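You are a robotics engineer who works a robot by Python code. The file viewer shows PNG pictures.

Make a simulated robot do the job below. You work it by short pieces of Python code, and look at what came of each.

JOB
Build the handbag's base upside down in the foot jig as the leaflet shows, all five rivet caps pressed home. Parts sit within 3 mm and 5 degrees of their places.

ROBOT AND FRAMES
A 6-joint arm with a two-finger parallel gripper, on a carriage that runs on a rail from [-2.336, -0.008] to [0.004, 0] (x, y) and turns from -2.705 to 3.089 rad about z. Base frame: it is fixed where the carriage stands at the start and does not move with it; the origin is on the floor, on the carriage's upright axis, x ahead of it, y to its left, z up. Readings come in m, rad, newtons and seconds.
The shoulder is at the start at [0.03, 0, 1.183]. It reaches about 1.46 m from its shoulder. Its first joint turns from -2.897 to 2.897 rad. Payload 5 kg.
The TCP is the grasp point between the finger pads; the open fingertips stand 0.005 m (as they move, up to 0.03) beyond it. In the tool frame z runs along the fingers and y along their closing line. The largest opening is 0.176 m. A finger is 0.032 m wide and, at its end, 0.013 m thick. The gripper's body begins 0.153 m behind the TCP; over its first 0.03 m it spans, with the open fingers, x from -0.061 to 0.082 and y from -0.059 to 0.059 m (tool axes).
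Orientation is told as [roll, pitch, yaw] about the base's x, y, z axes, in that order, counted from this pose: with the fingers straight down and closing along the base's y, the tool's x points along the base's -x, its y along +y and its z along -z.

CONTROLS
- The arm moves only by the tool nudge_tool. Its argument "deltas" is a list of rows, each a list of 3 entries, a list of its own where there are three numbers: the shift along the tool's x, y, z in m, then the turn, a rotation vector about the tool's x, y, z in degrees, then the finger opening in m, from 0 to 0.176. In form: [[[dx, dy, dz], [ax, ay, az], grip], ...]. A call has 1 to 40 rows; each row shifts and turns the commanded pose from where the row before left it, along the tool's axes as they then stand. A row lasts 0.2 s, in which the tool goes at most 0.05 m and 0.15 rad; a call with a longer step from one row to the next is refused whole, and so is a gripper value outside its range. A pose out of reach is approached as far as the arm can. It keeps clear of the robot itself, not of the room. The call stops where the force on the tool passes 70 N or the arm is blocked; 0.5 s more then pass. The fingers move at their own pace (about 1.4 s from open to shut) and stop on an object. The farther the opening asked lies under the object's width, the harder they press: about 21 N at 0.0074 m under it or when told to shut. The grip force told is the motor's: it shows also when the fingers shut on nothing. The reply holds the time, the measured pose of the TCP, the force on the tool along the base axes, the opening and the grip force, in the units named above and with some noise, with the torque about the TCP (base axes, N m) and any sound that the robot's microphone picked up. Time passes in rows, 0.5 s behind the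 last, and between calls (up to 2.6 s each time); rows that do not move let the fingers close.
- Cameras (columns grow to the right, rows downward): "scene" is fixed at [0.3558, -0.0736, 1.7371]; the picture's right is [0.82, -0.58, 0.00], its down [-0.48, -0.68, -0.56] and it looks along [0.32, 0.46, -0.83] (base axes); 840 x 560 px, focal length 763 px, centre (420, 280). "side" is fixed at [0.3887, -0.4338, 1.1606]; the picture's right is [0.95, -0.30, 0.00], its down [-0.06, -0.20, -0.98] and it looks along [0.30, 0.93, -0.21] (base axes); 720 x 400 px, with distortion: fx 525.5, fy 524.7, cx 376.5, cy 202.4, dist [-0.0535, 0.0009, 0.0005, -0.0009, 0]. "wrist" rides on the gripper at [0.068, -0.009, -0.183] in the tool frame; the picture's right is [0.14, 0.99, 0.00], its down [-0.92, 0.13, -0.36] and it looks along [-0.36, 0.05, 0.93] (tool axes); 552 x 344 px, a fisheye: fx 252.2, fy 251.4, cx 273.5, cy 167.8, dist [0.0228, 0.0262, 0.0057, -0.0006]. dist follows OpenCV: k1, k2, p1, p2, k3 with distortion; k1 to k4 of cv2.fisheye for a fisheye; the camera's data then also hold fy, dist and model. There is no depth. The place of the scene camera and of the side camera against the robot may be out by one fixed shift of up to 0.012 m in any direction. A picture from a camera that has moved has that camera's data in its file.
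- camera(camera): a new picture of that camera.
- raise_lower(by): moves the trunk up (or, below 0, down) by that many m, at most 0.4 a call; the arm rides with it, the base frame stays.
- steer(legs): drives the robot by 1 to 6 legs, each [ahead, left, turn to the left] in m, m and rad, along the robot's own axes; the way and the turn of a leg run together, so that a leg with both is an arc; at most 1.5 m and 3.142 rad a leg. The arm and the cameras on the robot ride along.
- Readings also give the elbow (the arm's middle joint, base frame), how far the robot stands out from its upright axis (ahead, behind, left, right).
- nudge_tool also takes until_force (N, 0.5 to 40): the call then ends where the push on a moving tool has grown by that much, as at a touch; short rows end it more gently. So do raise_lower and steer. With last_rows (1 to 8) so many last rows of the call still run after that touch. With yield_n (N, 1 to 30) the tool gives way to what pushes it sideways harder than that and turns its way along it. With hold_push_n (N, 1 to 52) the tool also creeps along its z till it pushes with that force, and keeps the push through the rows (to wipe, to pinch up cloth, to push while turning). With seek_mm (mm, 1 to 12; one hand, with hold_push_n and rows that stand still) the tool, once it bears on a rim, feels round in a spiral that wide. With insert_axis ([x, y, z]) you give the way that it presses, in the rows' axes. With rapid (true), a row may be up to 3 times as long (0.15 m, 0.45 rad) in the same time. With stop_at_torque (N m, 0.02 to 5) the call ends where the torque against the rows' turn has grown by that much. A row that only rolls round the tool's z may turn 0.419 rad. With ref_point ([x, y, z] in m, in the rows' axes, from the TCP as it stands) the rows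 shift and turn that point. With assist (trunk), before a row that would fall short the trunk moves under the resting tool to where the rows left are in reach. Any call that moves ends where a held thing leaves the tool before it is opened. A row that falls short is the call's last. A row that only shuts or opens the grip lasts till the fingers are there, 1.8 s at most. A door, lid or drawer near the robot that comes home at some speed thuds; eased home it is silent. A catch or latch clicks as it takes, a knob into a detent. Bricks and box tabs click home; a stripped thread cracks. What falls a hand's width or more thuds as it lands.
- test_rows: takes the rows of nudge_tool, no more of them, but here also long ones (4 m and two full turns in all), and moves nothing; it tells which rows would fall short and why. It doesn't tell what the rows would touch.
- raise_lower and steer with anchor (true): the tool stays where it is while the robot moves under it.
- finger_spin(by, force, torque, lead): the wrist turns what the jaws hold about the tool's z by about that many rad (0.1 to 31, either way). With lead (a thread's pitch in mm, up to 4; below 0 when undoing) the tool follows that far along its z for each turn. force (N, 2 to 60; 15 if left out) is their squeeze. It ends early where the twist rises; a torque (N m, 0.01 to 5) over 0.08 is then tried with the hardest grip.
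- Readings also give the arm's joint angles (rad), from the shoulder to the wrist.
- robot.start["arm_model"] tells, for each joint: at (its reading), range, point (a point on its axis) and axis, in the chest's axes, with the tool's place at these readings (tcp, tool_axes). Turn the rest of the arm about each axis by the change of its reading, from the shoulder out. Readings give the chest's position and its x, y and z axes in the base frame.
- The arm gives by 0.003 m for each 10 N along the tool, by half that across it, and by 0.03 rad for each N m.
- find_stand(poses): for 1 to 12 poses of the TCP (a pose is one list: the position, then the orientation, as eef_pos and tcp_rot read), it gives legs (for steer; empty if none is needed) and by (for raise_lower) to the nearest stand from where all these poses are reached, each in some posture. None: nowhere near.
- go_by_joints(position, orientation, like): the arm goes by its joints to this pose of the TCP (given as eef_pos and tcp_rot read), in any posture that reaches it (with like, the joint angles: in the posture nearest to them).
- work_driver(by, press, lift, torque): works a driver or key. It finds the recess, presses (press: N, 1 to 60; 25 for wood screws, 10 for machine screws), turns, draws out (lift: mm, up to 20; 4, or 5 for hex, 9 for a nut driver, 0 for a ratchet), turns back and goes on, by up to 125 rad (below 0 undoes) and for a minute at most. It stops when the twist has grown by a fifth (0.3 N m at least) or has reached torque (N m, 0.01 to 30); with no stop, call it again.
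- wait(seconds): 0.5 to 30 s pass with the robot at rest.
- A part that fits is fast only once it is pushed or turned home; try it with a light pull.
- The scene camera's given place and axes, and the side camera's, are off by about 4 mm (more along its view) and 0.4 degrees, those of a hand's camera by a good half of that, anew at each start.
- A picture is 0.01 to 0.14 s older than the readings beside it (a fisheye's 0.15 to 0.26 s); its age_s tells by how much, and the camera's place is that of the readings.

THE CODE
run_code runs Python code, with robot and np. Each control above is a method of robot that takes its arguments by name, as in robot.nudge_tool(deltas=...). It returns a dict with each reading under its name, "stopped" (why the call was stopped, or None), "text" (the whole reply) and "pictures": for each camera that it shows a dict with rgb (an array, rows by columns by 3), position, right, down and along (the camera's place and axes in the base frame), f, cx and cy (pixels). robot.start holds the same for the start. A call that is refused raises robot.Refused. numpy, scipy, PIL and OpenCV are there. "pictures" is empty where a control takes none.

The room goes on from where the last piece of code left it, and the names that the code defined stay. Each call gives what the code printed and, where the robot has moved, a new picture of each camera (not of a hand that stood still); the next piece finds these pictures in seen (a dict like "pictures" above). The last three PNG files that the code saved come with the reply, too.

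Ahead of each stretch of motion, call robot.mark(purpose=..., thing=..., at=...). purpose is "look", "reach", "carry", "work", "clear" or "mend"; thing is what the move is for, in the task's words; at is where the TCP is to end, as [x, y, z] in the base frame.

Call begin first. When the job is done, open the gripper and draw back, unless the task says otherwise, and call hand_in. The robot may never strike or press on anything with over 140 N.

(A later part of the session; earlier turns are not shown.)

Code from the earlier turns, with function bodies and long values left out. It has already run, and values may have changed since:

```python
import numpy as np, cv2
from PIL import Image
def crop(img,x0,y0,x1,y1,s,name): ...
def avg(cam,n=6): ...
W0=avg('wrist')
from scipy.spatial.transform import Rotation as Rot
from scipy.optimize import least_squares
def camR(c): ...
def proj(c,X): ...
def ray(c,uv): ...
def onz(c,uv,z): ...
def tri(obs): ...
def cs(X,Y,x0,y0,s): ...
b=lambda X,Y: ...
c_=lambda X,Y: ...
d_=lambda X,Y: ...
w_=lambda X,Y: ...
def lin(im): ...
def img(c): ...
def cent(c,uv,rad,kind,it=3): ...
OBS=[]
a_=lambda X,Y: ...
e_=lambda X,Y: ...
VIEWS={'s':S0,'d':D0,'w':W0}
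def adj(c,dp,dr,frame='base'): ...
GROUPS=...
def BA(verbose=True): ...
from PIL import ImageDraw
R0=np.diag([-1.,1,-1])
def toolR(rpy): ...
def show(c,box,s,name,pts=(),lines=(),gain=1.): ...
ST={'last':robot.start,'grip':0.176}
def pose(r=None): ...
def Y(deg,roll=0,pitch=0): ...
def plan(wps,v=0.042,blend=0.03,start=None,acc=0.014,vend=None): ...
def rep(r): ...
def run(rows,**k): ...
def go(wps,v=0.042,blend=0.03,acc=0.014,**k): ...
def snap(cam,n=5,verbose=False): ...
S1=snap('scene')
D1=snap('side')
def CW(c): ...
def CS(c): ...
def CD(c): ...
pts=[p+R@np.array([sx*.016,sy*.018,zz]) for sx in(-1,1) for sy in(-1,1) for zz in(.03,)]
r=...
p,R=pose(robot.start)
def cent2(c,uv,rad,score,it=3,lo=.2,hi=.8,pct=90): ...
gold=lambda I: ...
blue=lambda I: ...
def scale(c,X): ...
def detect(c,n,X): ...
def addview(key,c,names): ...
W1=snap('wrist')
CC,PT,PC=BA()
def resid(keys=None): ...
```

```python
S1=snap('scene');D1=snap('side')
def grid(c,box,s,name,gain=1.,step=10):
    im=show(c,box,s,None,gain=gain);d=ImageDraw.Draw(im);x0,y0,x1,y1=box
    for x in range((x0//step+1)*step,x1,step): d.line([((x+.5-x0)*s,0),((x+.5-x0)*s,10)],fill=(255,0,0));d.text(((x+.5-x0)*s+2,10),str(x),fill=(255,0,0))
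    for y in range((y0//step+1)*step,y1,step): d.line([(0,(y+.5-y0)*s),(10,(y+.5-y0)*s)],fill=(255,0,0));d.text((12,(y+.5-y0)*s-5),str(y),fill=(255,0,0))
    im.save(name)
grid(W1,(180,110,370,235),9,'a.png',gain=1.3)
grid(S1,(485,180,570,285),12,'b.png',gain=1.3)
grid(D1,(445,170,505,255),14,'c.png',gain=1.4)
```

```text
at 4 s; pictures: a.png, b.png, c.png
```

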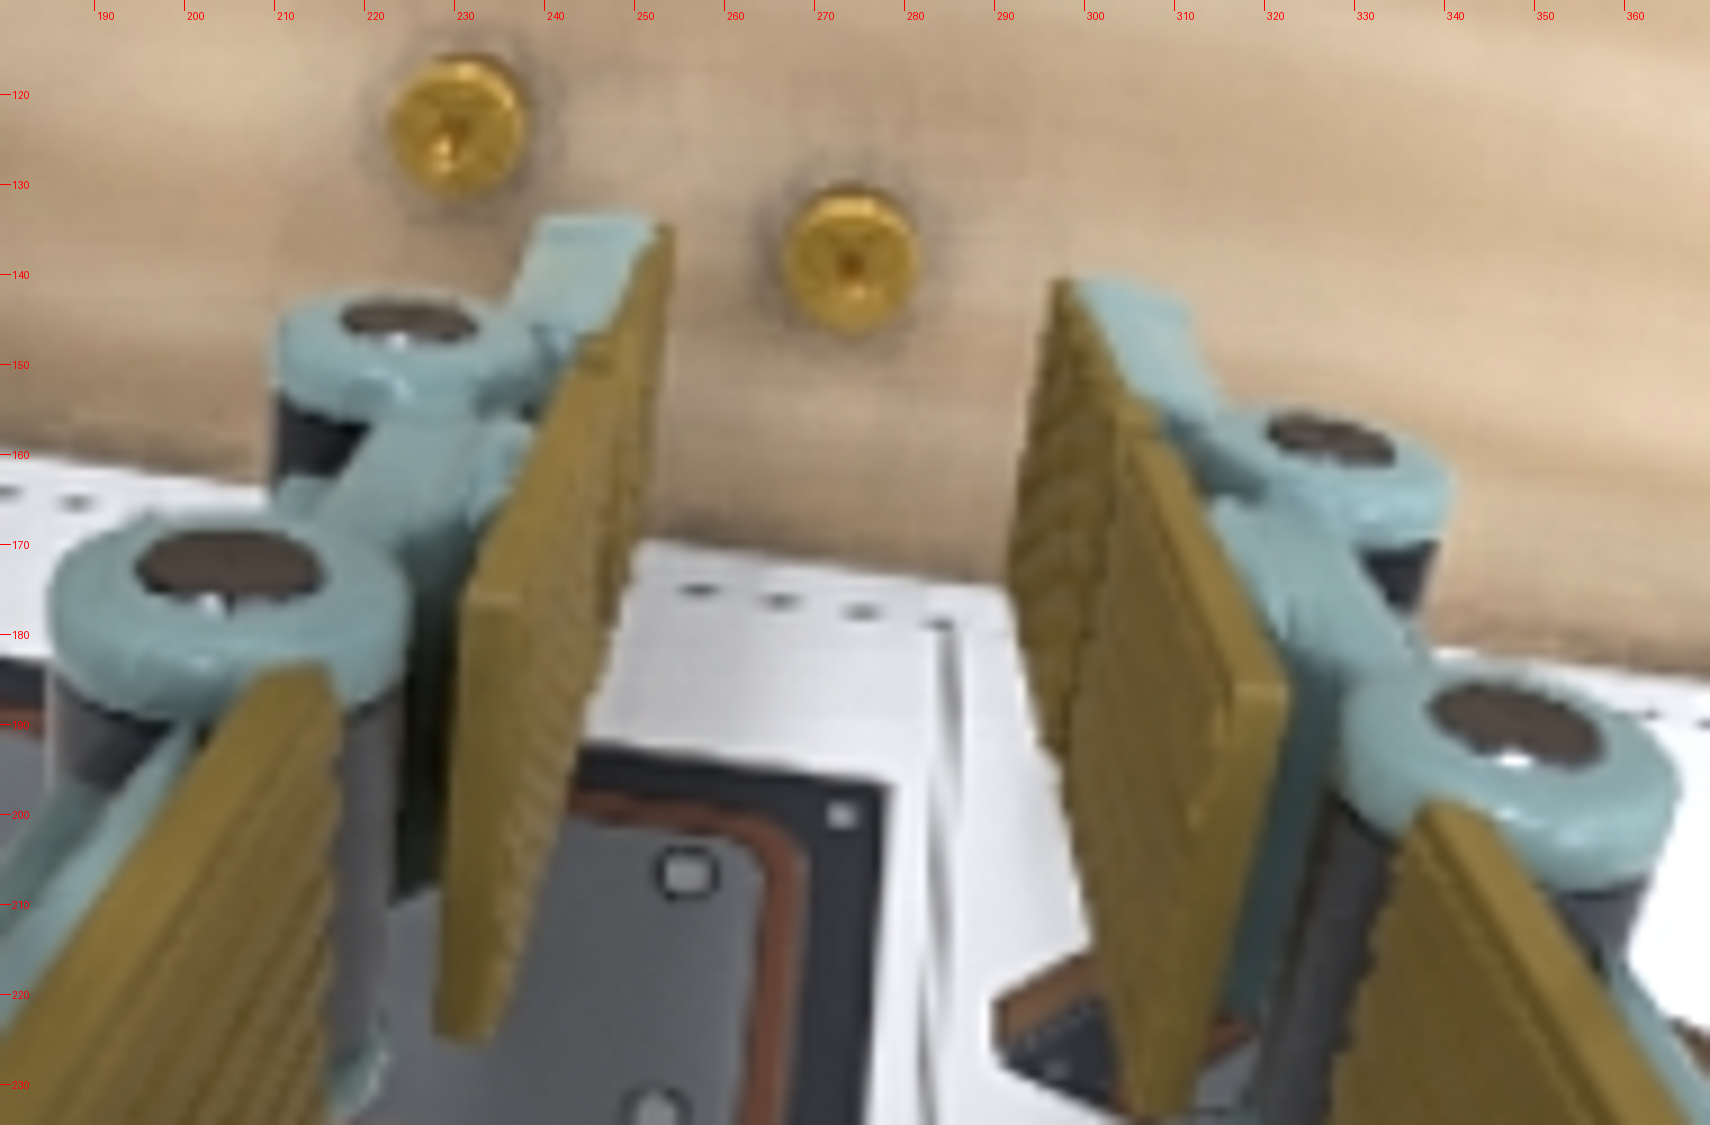

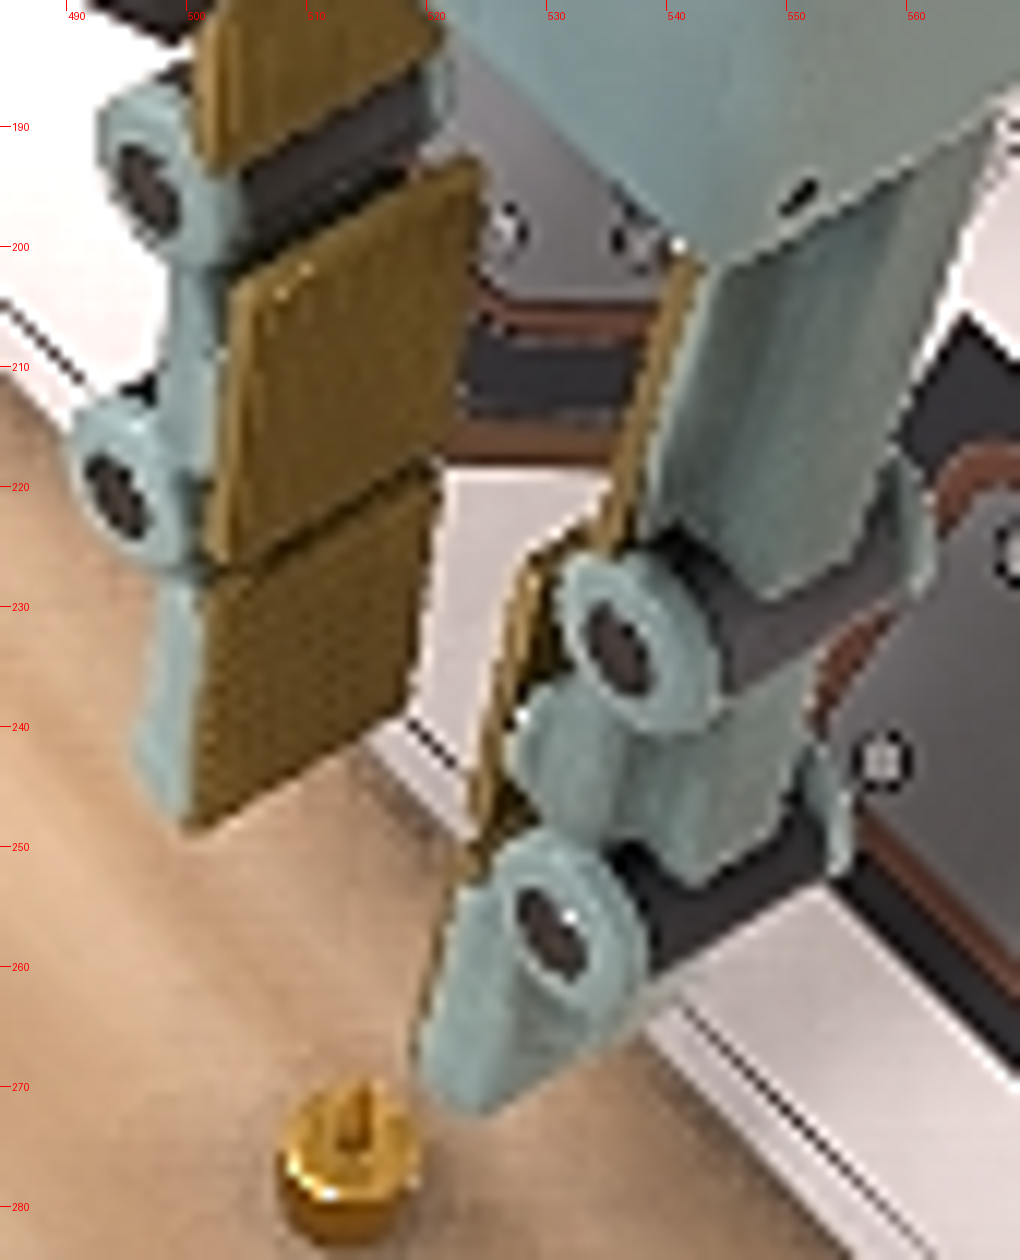

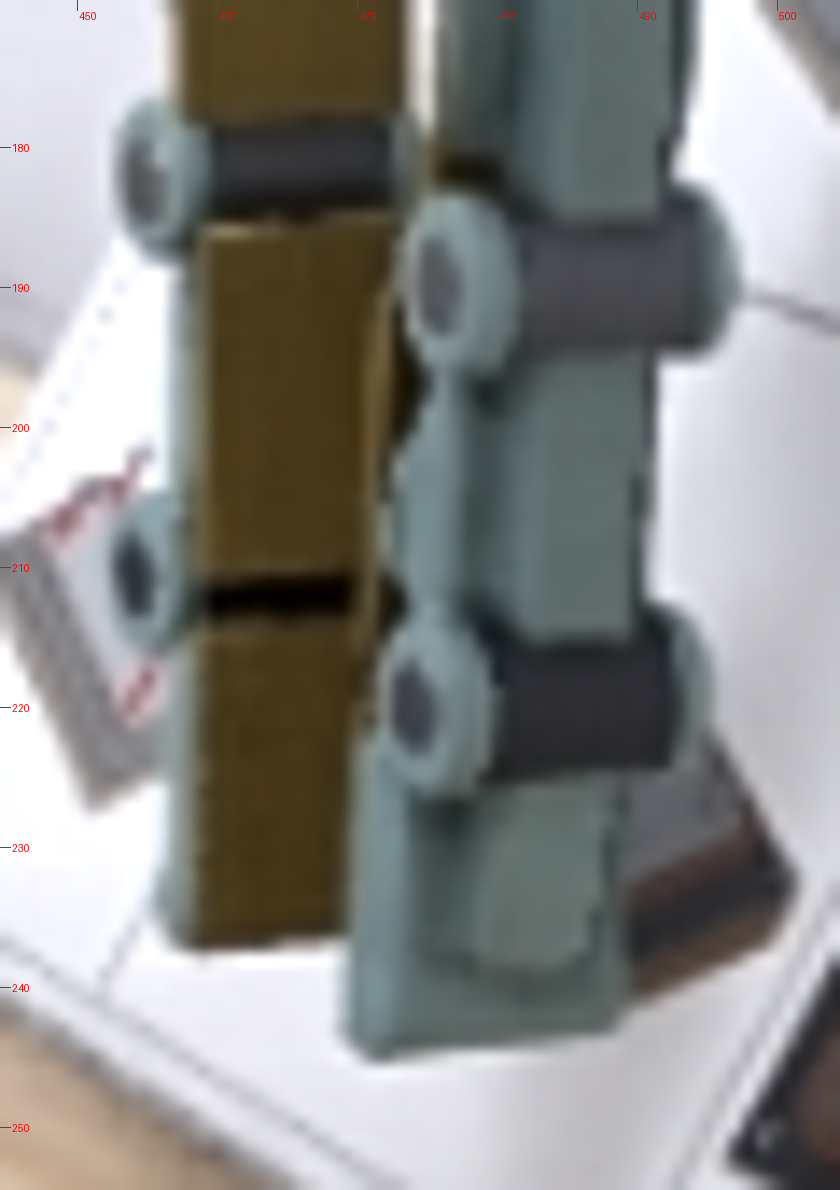

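```python
gw=lambda X,Y:np.array(cs(X,Y,180,110,9))-.5;gs=lambda X,Y:np.array(cs(X,Y,485,180,12))-.5;gd=lambda X,Y:np.array(cs(X,Y,445,170,14))-.5
K={'k1+':dict(w=gw(1517,725),s=gs(150,190),d=gd(142,181)),'k2+':dict(w=gw(1331,441),s=gs(117,496),d=gd(134,576)),
'k1-':dict(w=gw(231,567),s=gs(619,650),d=gd(436,286)),'k2-':dict(w=gw(409,321),s=gs(550,934),d=gd(412,712)),
'tipN+':dict(w=gw(1054,279),s=gs(196,835),d=gd(193,952)),'tipN-':dict(w=gw(673,227),s=gs(411,1070),d=gd(340,1040)),
'tipF+':dict(w=gw(1007,570),s=gs(405,715))}
cc={'w':CW(W1),'s':CS(S1),'d':CD(D1)}
p,R=pose();print(p)
for n,v in K.items():
    X=tri([(cc[a],u) for a,u in v.items()]);print(n,X.round(4),'tool',(R.T@(X-p)*1e3).round(1),[(proj(cc[a],X)[0]-u).round(1) for a,u in v.items()])
# far tip corner of the - finger from wrist only
print(onz(cc['w'],gw(641,520),0.9145),onz(cc['w'],gw(1007,570),0.9145))
```

```text
[0.8151 0.3372 0.9427]
k1+ [0.801  0.3741 1.0093] tool [ 14.   36.8 -66.6] [array([0. , 0.2]), array([-0.1,  0.1]), array([ 0., -0.])]
k2+ [0.8008 0.3727 0.9592] tool [ 14.2  35.5 -16.5] [array([0. , 0.1]), array([0. , 0.1]), array([-0., -0.])]
k1- [0.8014 0.2991 1.0098] tool [ 13.7 -38.1 -67.1] [array([0.2, 0.5]), array([0. , 0.3]), array([-0.1, -0.1])]
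k2- [0.8012 0.3003 0.9591] tool [ 13.9 -36.9 -16.4] [array([0.3, 0.1]), array([0. , 0.2]), array([ 0. , -0.1])]
tipN+ [0.8021 0.3547 0.9151] tool [13.  17.5 27.5] [array([ 0.3, -0. ]), array([-0.1,  0.2]), array([ 0.2, -0.1])]
tipN- [0.8025 0.3172 0.9139] tool [ 12.7 -20.   28.8] [array([-0.4, -0.1]), array([-0. , -0.3]), array([-0.1,  0.1])]
tipF+ [0.8334 0.3552 0.913 ] tool [-18.3  18.   29.7] [array([ 0. , -0.1]), array([ 0.1, -0. ])]
[[0.83277502 0.31785872 0.9145    ]] [[0.83295665 0.35501261 0.9145    ]]
at 4 s; pictures: none, as the robot has not moved
```

```python
M=np.array([[0.139,0.9903,-0.0011],[-0.9234,0.129,-0.3614],[-0.3578,0.0513,0.9324]]);u_,s_,v_=np.linalg.svd(M);M=u_@v_
Rt=camR(W1).T@M;OFF=Rt.T@(W1['position']-np.array([0.8176,0.3365,0.9434]));print(OFF)
def hand(c=None):
    c=c or robot.camera(camera='wrist')['pictures']['wrist'];R=camR(c).T@M;return c['position']-R@OFF,R
def rpy(R): return np.degrees(Rot.from_matrix(R@R0).as_euler('xyz'))
print(hand()[0],rpy(hand()[1]))
def circ(X,r,z,n=24): t=np.linspace(0,2*np.pi,n+1);return np.c_[X[0]+r*np.cos(t),X[1]+r*np.sin(t),np.full(n+1,z)]
def tile(ims,name,cols=None):
    cols=cols or len(ims);w=max(i.width for i in ims);h=max(i.height for i in ims);rows=(len(ims)+cols-1)//cols
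    o=Image.new('RGB',(w*cols,h*rows));[o.paste(i,((k%cols)*w,(k//cols)*h)) for k,i in enumerate(ims)];o.save(name)
def around(c,X,h,s,lines=(),pts=(),gain=1.2):
    u=proj(c,X)[0];return show(c,(u[0]-h,u[1]-h,int(u[0]-h)+2*h,int(u[1]-h)+2*h),s,None,pts,lines,gain)
ims=[]
for c in (CD(D1),CS(S1),CW(W1)):
    for n in('f1','f3','f5' if c.get('model')!='fisheye' else 'f2'):
        X=PT[n];ims.append(around(c,X+[0,0,.004],16,11,[circ(X,.008,.850),circ(X,.008,.862),circ(X,.0018,.876)]))
    X=PT['cap2'];ims.append(around(c,X,16,11,[circ(X,.007,.850),circ(X,.007,.860)]))
    X=PT['jFR'];ims.append(around(c,X,16,11,[circ(X,.009,.872),circ(X,.009,.868)]))
tile(ims,'a.png',5)
```

```text
[ 0.06819524 -0.00986365 -0.18299835]
[0.8176 0.3365 0.9434] [-0.05916215 -0.00708974  0.10526138]
at 4 s; pictures: a.png
```

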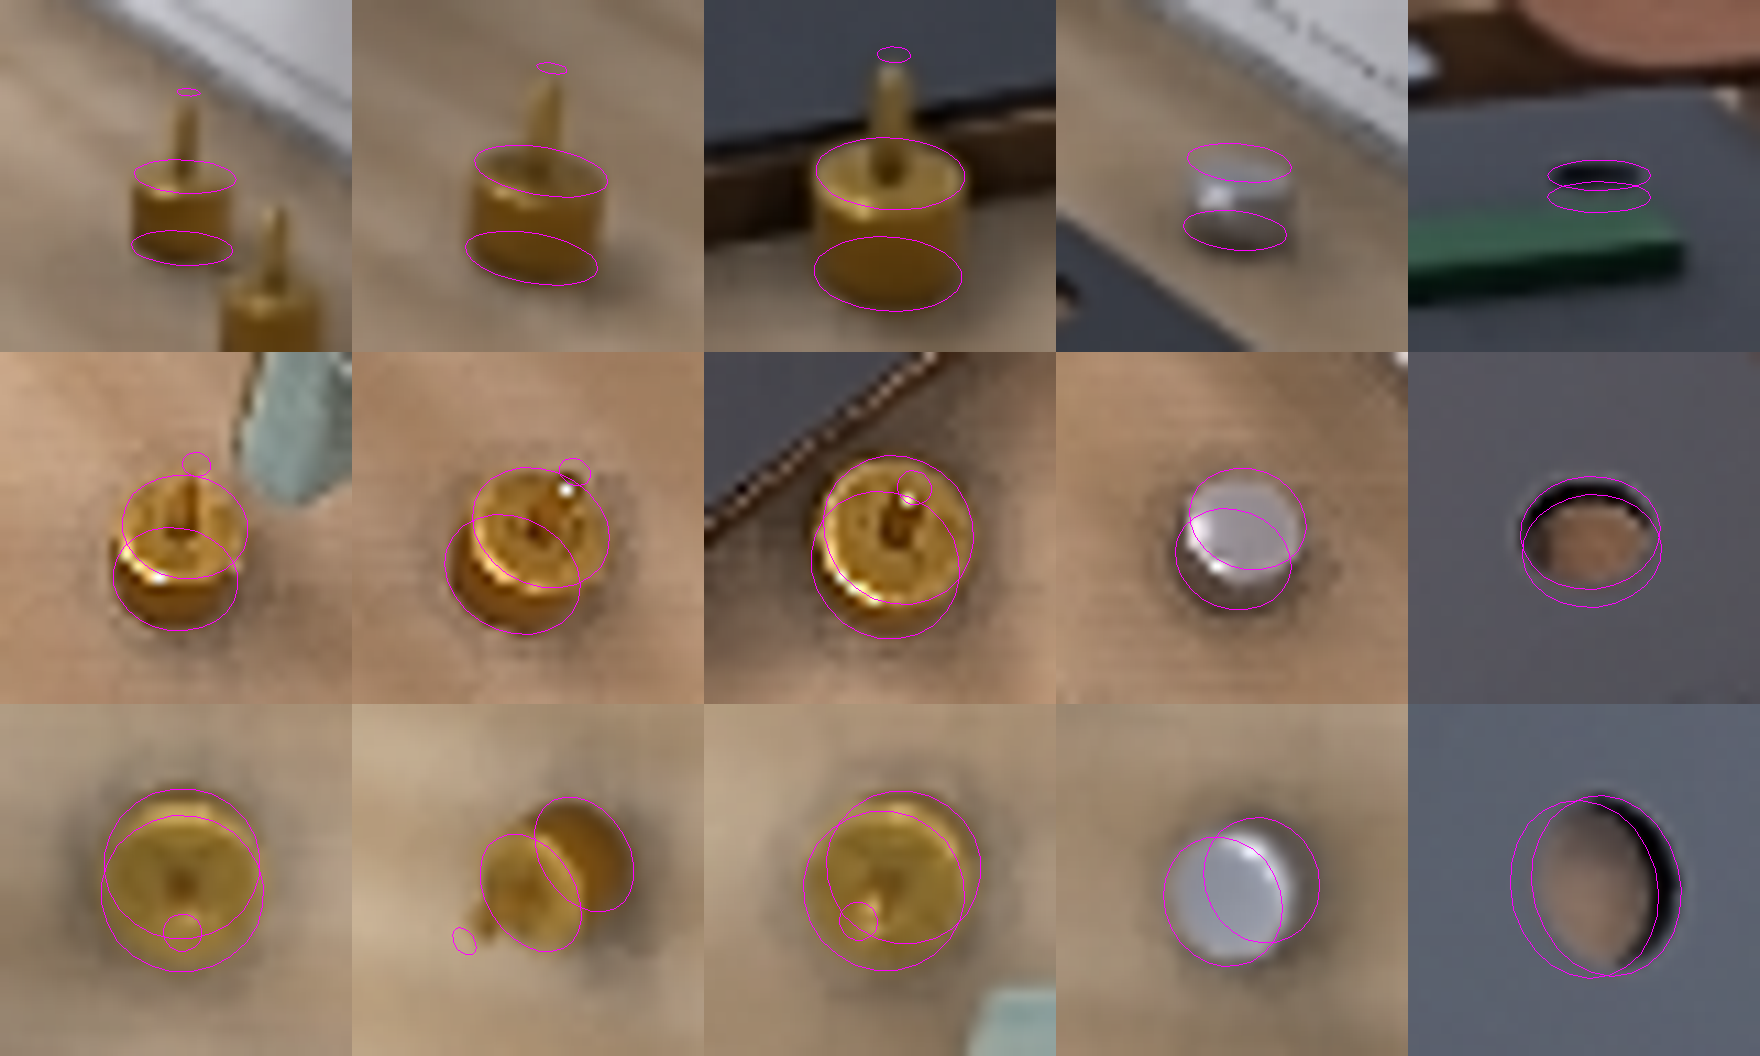

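```python
def still(n=1,g=None): return [[[0,0,0],[0,0,0],ST['grip'] if g is None else g] for i in range(n)]
def go(wps,v=0.042,blend=0.03,acc=0.014,vend=0.004,settle=2,**k):
    rows=plan(wps,v,blend,start=hand(),acc=acc,vend=vend);rows+=still(settle,rows[-1][2])
    r=run(rows,**k);p,R=hand();print('   hand',p.round(4),rpy(R).round(2),'err mm',((p-np.array(wps[-1][0]))*1e3).round(1));return r
robot.mark(purpose='reach',thing='first foot',at=[0.8183,0.3371,0.8845])
r=go([((0.8183,0.3371,0.8845),Y(0),0.036)],v=0.025,acc=0.008)
Dn=snap('side',3);Wn=snap('wrist',3)
p,R=hand()
X=PT['f1']
tile([around(CD(Dn),X+[0,0,.004],24,14,[circ(X,.008,.850),circ(X,.008,.861)],[p+R@np.array([sx*.016,sy*.018,.0294]) for sx in(-1,1) for sy in(-1,1)]),around(CW(Wn),X,48,7,[circ(X,.008,.850),circ(X,.008,.861)],[p+R@np.array([sx*.016,sy*.018,.0294]) for sx in(-1,1) for sy in(-1,1)])],'a.png')
```

```text
t 5.3 pos [0.8146, 0.3379, 0.885] rot [-0.06 -0.06  0.06] F [0.4, -0.2, 0.9] T [-0.03, -0.02, 0.03] gap 0.0363 gf 0.1 stop None
    ['mean force: [-0.58, -0.05, -0.27]', "joints allow a turn about the tool's z of: [2.618, -3.316]"]
   hand [0.8165 0.3357 0.8849] [-0.17 -0.02  0.13] err mm [-1.8 -1.4  0.4]
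at 5 s; pictures: scene, wrist, side, a.png
```

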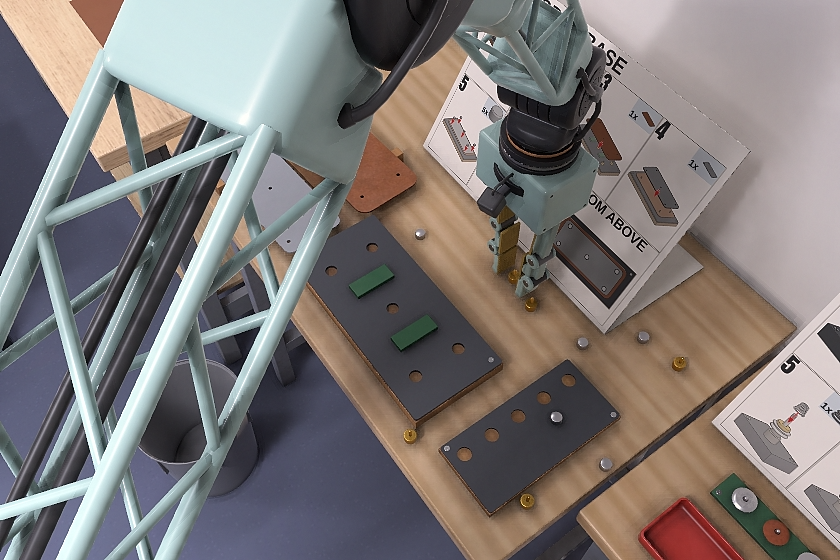

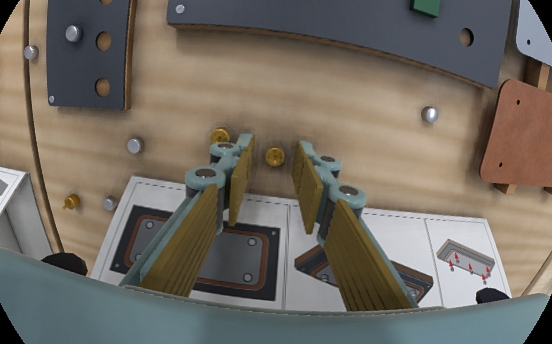

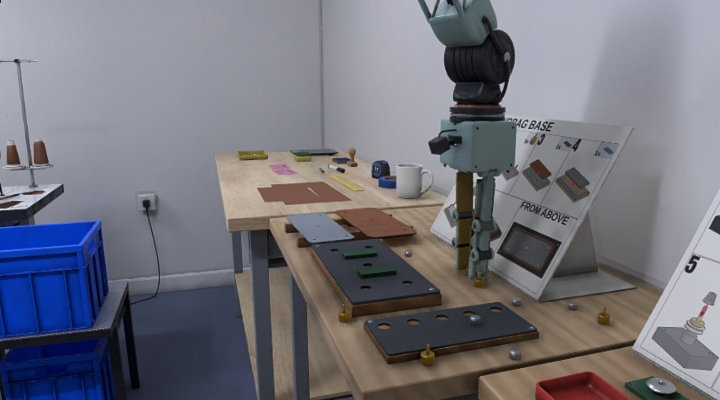

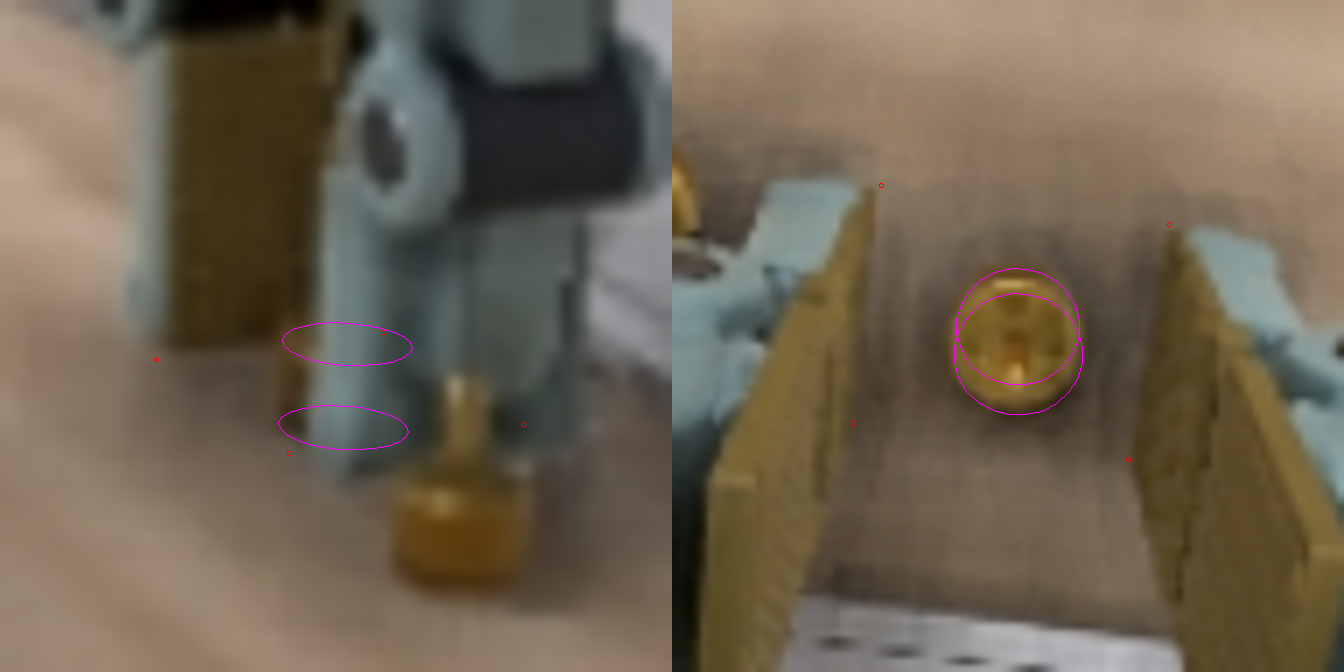

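```python
W2=Wn
addview('w2',W2,['jFR','js2','t4','t5','gNR','lNR','lNL','cap1','cap2','cap3','cap5','f1'])
def pnp(c,obs,sp=.001,sr=.002):
    X=np.array([o[0] for o in obs]);U=np.array([o[1] for o in obs]);sg=np.array([o[2] for o in obs])[:,None]
    f=lambda e:np.r_[((proj(adj(c,e[:3],e[3:],'cam'),X)-U)/sg).ravel(),e[:3]/sp,e[3:]/sr]
    s=least_squares(f,np.zeros(6),x_scale=1e-3,loss='soft_l1',f_scale=2);return adj(c,s.x[:3],s.x[3:],'cam'),s
c2,s=pnp(CW(W2),[(PT[o[1]],o[2],o[3]) for o in OBS if o[0]=='w2']);print((s.x*1e3).round(2),s.cost)
def unCW(c):
    R=Rot.from_rotvec(PC[15:18]).as_matrix()@camR(c);q=dict(c);q['right'],q['down'],q['along']=R;q['position']=c['position']-PC[12:15]@R;return q
print(hand(unCW(c2))[0],rpy(hand(unCW(c2))[1]),hand(W2)[0])
# knuckles in fixed cameras
Sn=snap('scene',3);p,R=hand()
KN={'k1+':[.0166,.0375,-.066],'k2+':[.0166,.0362,-.0158],'k1-':[.0166,-.0375,-.066],'k2-':[.0166,-.0362,-.0158]}
def knuck(S,D,p,R):
    out=[]
    for n,t in KN.items():
        X=p+R@np.array(t);ob=[]
        for c,rad in((CS(S),(4.5,5)),(CD(D),(2.6,4))):
            ob.append((c,cent(c,proj(c,X)[0],rad,'dark')))
        Xt=tri(ob);out.append(Xt-X)
    return np.array(out)*1e3
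print(knuck(Sn,Dn,p,R).round(1));print(knuck(S1,D1,*hand(W1)).round(1))
```

```text
jFR [ 0.1 -1.7] js2 none t4 [-1.2 -1. ] t5 [-1.2 -0.7] gNR [-0.1 -1.4] lNR [ 0.5 -1.1] lNL [ 0.3 -1.4] cap1 [ 0.4 -1.2] cap2 [-1.8 -0.6] cap3 [-0.5 -0. ] cap5 [-1.3 -0.7] f1 [-0.6 -0. ] 
[0.13 0.74 1.22 0.34 1.11 1.82] 8.398511082692206
[0.81745998 0.33615974 0.88401074] [-0.07915421  0.00882194  0.05724335] [0.81645025 0.3356686  0.88490129]
[[ 1.7  1.1 -1.3]
 [ 1.1  0.6 -0.7]
 [ 1.4  1.1 -1. ]
 [ 1.1  0.4 -1.1]]
[[ 0.8  0.7 -1.2]
 [ 0.1  0.1 -0.2]
 [ 0.6  0.5 -0.3]
 [ 0.1 -0.1 -0.1]]
at 5 s; pictures: none, as the robot has not moved
```

```python
def locate(c,names,sp=.001,sr=.002,verbose=True):
    cc=CW(c)
    for it in range(2):
        obs=[];nm=[]
        for n in names:
            u,sg=detect(cc,n,PT[n])
            if u is not None and np.linalg.norm(u-proj(cc,PT[n])[0])<(4.5 if it==0 else 1.5): obs.append((PT[n],u,sg));nm.append(n)
        cc,s=pnp(CW(c),obs,sp,sr)
    p,R=hand(unCW(cc))
    if verbose: print('locate',p.round(4),rpy(R).round(2),'vs given',((p-hand(c)[0])*1e3).round(1),' '.join('%s(%.1f,%.1f)'%(n,*(o[1]-proj(cc,o[0])[0])) for n,o in zip(nm,obs)))
    return cc,p,R
def go(wps,v=0.042,blend=0.03,acc=0.014,vend=0.004,settle=2,start=None,pre=[],**k):
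    rows=pre+plan(wps,v,blend,start=start or hand(),acc=acc,vend=vend);rows+=still(settle,rows[-1][2])
    r=run(rows,**k);p,R=hand();print('   hand',p.round(4),rpy(R).round(2),'err mm',((p-np.array(wps[-1][0]))*1e3).round(1));return r
cc,p,R=locate(W2,['jFR','t4','t5','gNR','lNR','lNL','cap1','cap2','cap3','cap5'])
r=run(still(2,0.007))
W3=snap('wrist',3);cc,p,R=locate(W3,['jFR','t4','t5','gNR','lNR','lNL','cap1','cap2','cap3','cap5'])
X=PT['f1']
around(cc,X,40,12,[circ(X,.008,.850),circ(X,.008,.861)]).save('a.png')
```

```text
locate [0.8175 0.3362 0.884 ] [-0.08  0.01  0.06] vs given [ 1.   0.5 -0.9] jFR(0.1,-0.1) t4(0.0,-0.0) t5(0.0,0.1) gNR(-0.3,0.1) lNR(0.0,0.0) lNL(-0.0,-0.1) cap1(0.3,0.1) cap2(-0.8,0.0) cap3(0.2,0.1) cap5(0.0,-0.1)
t 6.3 pos [0.8146, 0.3379, 0.885] rot [-0.06 -0.06  0.06] F [-0.3, -0.8, 0.1] T [-0.02, -0.01, 0.01] gap 0.0163 gf 17.9 stop None
    ['mean force: [0.05, -0.19, -0.01]', "joints allow a turn about the tool's z of: [2.618, -3.316]"]
locate [0.8176 0.3362 0.8844] [-0.06 -0.09  0.06] vs given [ 1.1  0.7 -0.5] jFR(0.1,-0.0) t4(-0.0,-0.0) t5(-0.0,0.1) gNR(-0.2,0.1) lNR(0.1,-0.1) lNL(-0.2,0.0) cap1(0.2,0.1) cap2(-0.7,0.0) cap3(0.7,-0.1) cap5(-0.0,-0.1)
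at 6 s; pictures: scene, wrist, side, a.png
```

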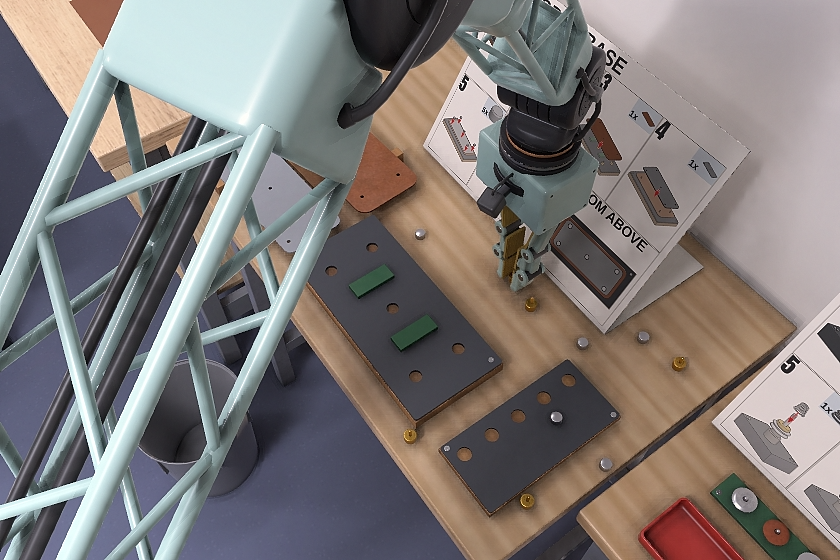

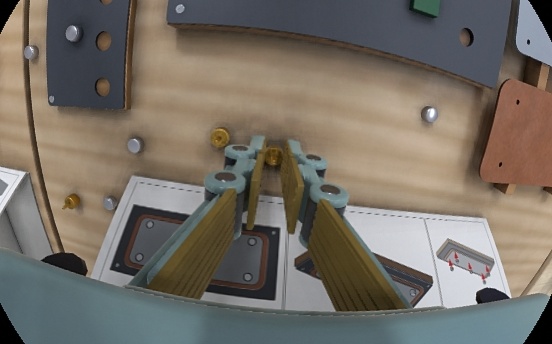

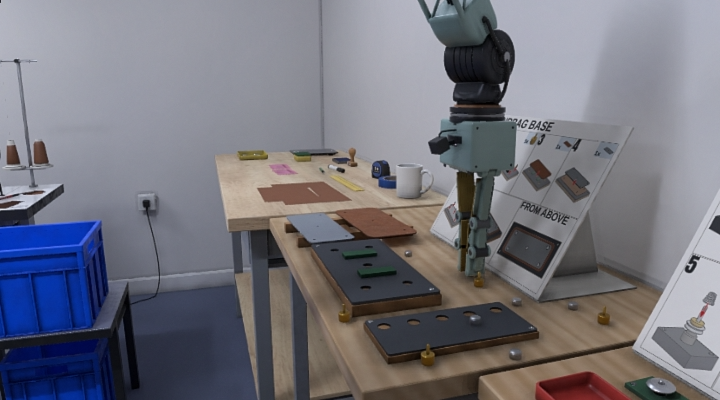

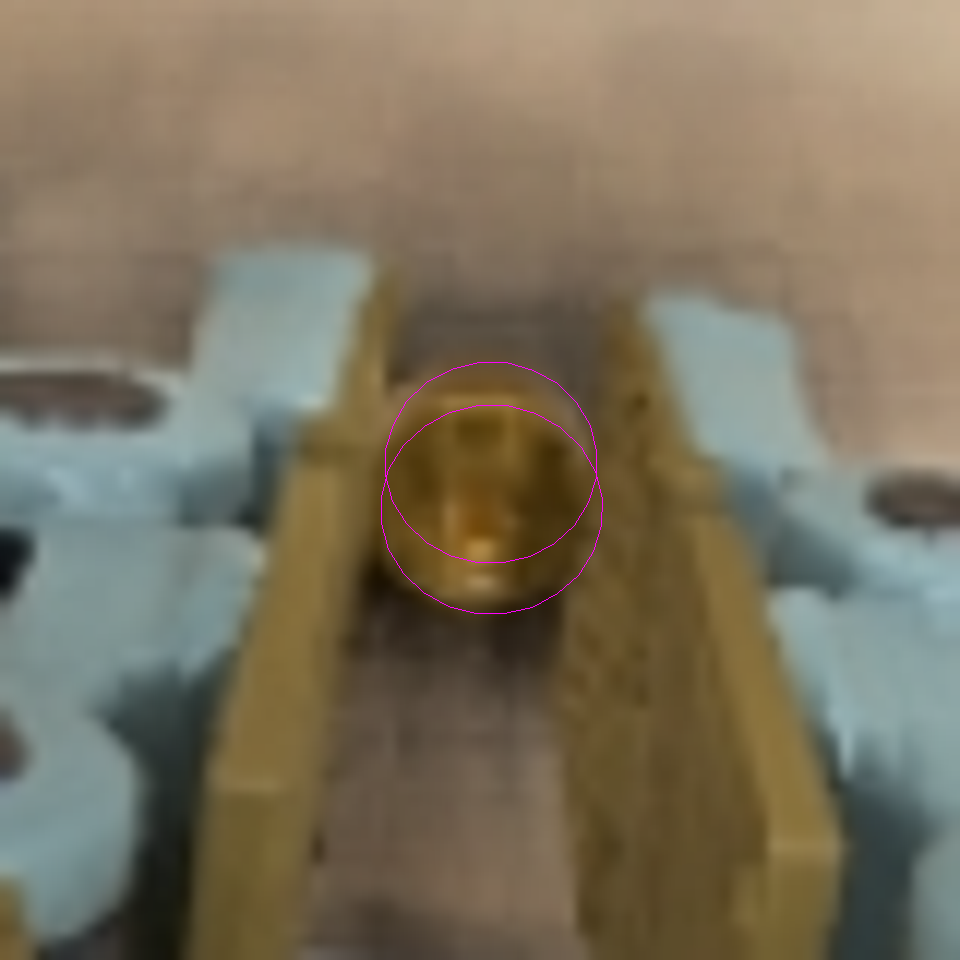

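```python
HOLD=np.array([0.0007,0,-0.0343])  # foot bottom centre minus TCP, base axes at yaw 0
T=np.r_[PT['jFR'][:2],0.868]-HOLD
robot.mark(purpose='carry',thing='first foot',at=T.round(4).tolist())
r=go([((p[0],p[1],0.935),Y(0)),((T[0],T[1],0.935),None),(T+[0,0,0.011],None)],start=(p,R),blend=0.025)
W4=snap('wrist',3);cc,p,R=locate(W4,['jFL','jC','jNL','jNR','js1','js2','gNR','gNL','gC','lNR','lNL','lC','cap1'])
print('target',T)
X=p+HOLD
around(cc,X,40,12,[circ(X,.008,X[2]),circ(X,.008,X[2]+.011),circ(PT['jFR'],.009,.872)]).save('a.png')
```

```text
t 8.6 pos [0.6756, 0.4883, 0.921] rot [-0.4  0.   0. ] F [0.6, 0.1, -1.2] T [-0.05, 0.02, 0.0] gap 0.0058 gf 0.1 stop stopped in row 10: the held thing left the tool; the commanded pose is now the measured one
    ["joints allow a turn about the tool's z of: [2.269, -3.665]", 'stopped in row 10: the held thing left the tool; the commanded pose is now the measured one']
   hand [0.6764 0.4883 0.9212] [-0.33  0.02  0.01] err mm [-1.9  2.2  7.9]
locate [0.6774 0.488  0.9185] [-0.33  0.01 -0.06] vs given [ 1.  -0.3 -2.7] jFL(0.1,0.1) jC(0.2,-0.1) jNL(-0.1,0.1) jNR(0.1,0.0) js1(-0.2,-0.2) js2(-0.6,0.0) gNR(0.0,0.1) gNL(-0.1,-0.1) gC(0.3,0.0) lNL(-0.2,-0.0) lC(0.1,-0.0)
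target [0.67833305 0.48617283 0.9023    ]
at 9 s; pictures: scene, wrist, side, a.png
```

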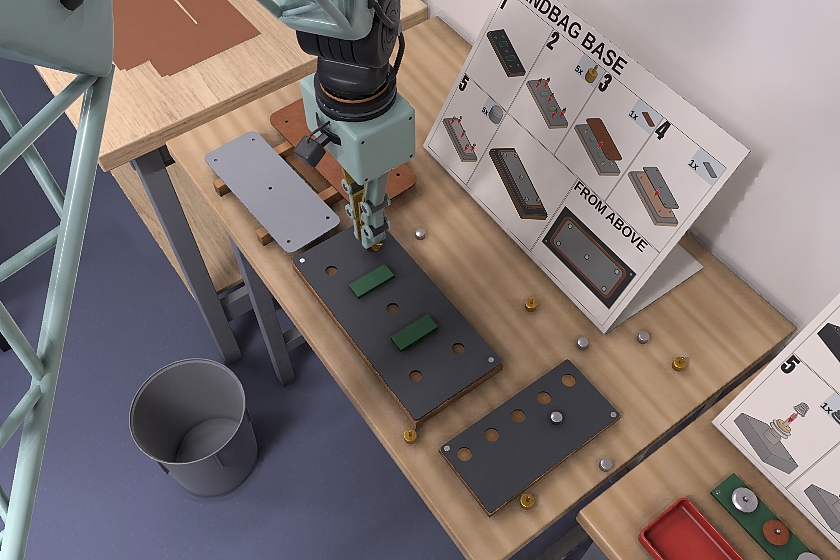

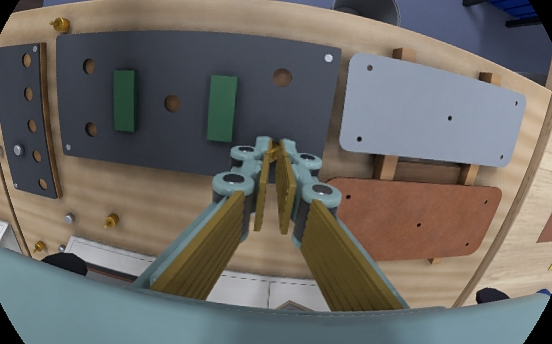

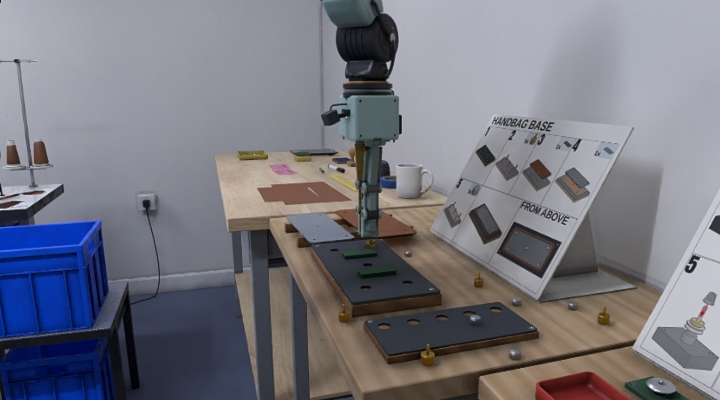

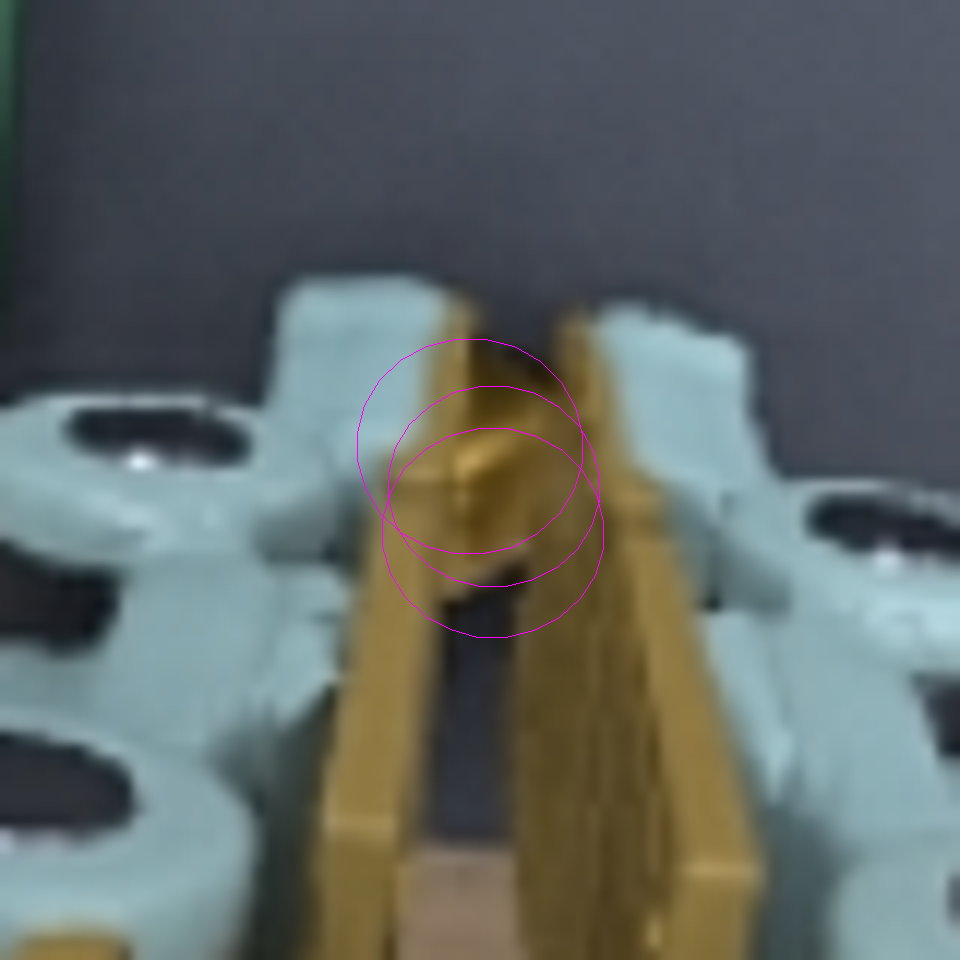

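```python
Sn=snap('scene');Dn=snap('side');X=PT['jFR']+[0,0,.006]
L=[circ(PT['jFR'],.009,.872)]
tile([around(CD(Dn),X,22,18,L,gain=1.6),around(CS(Sn),X,22,18,L,gain=1.3)],'a.png')
tile([around(CD(Dn),X,22,18,gain=1.6),around(CS(Sn),X,22,18,gain=1.3)],'b.png')
tile([show(W3,(200,120,350,250),6,None,gain=1.3),show(W4,(200,120,350,250),6,None,gain=1.3)],'c.png')
```

```text
at 9 s; pictures: a.png, b.png, c.png
```

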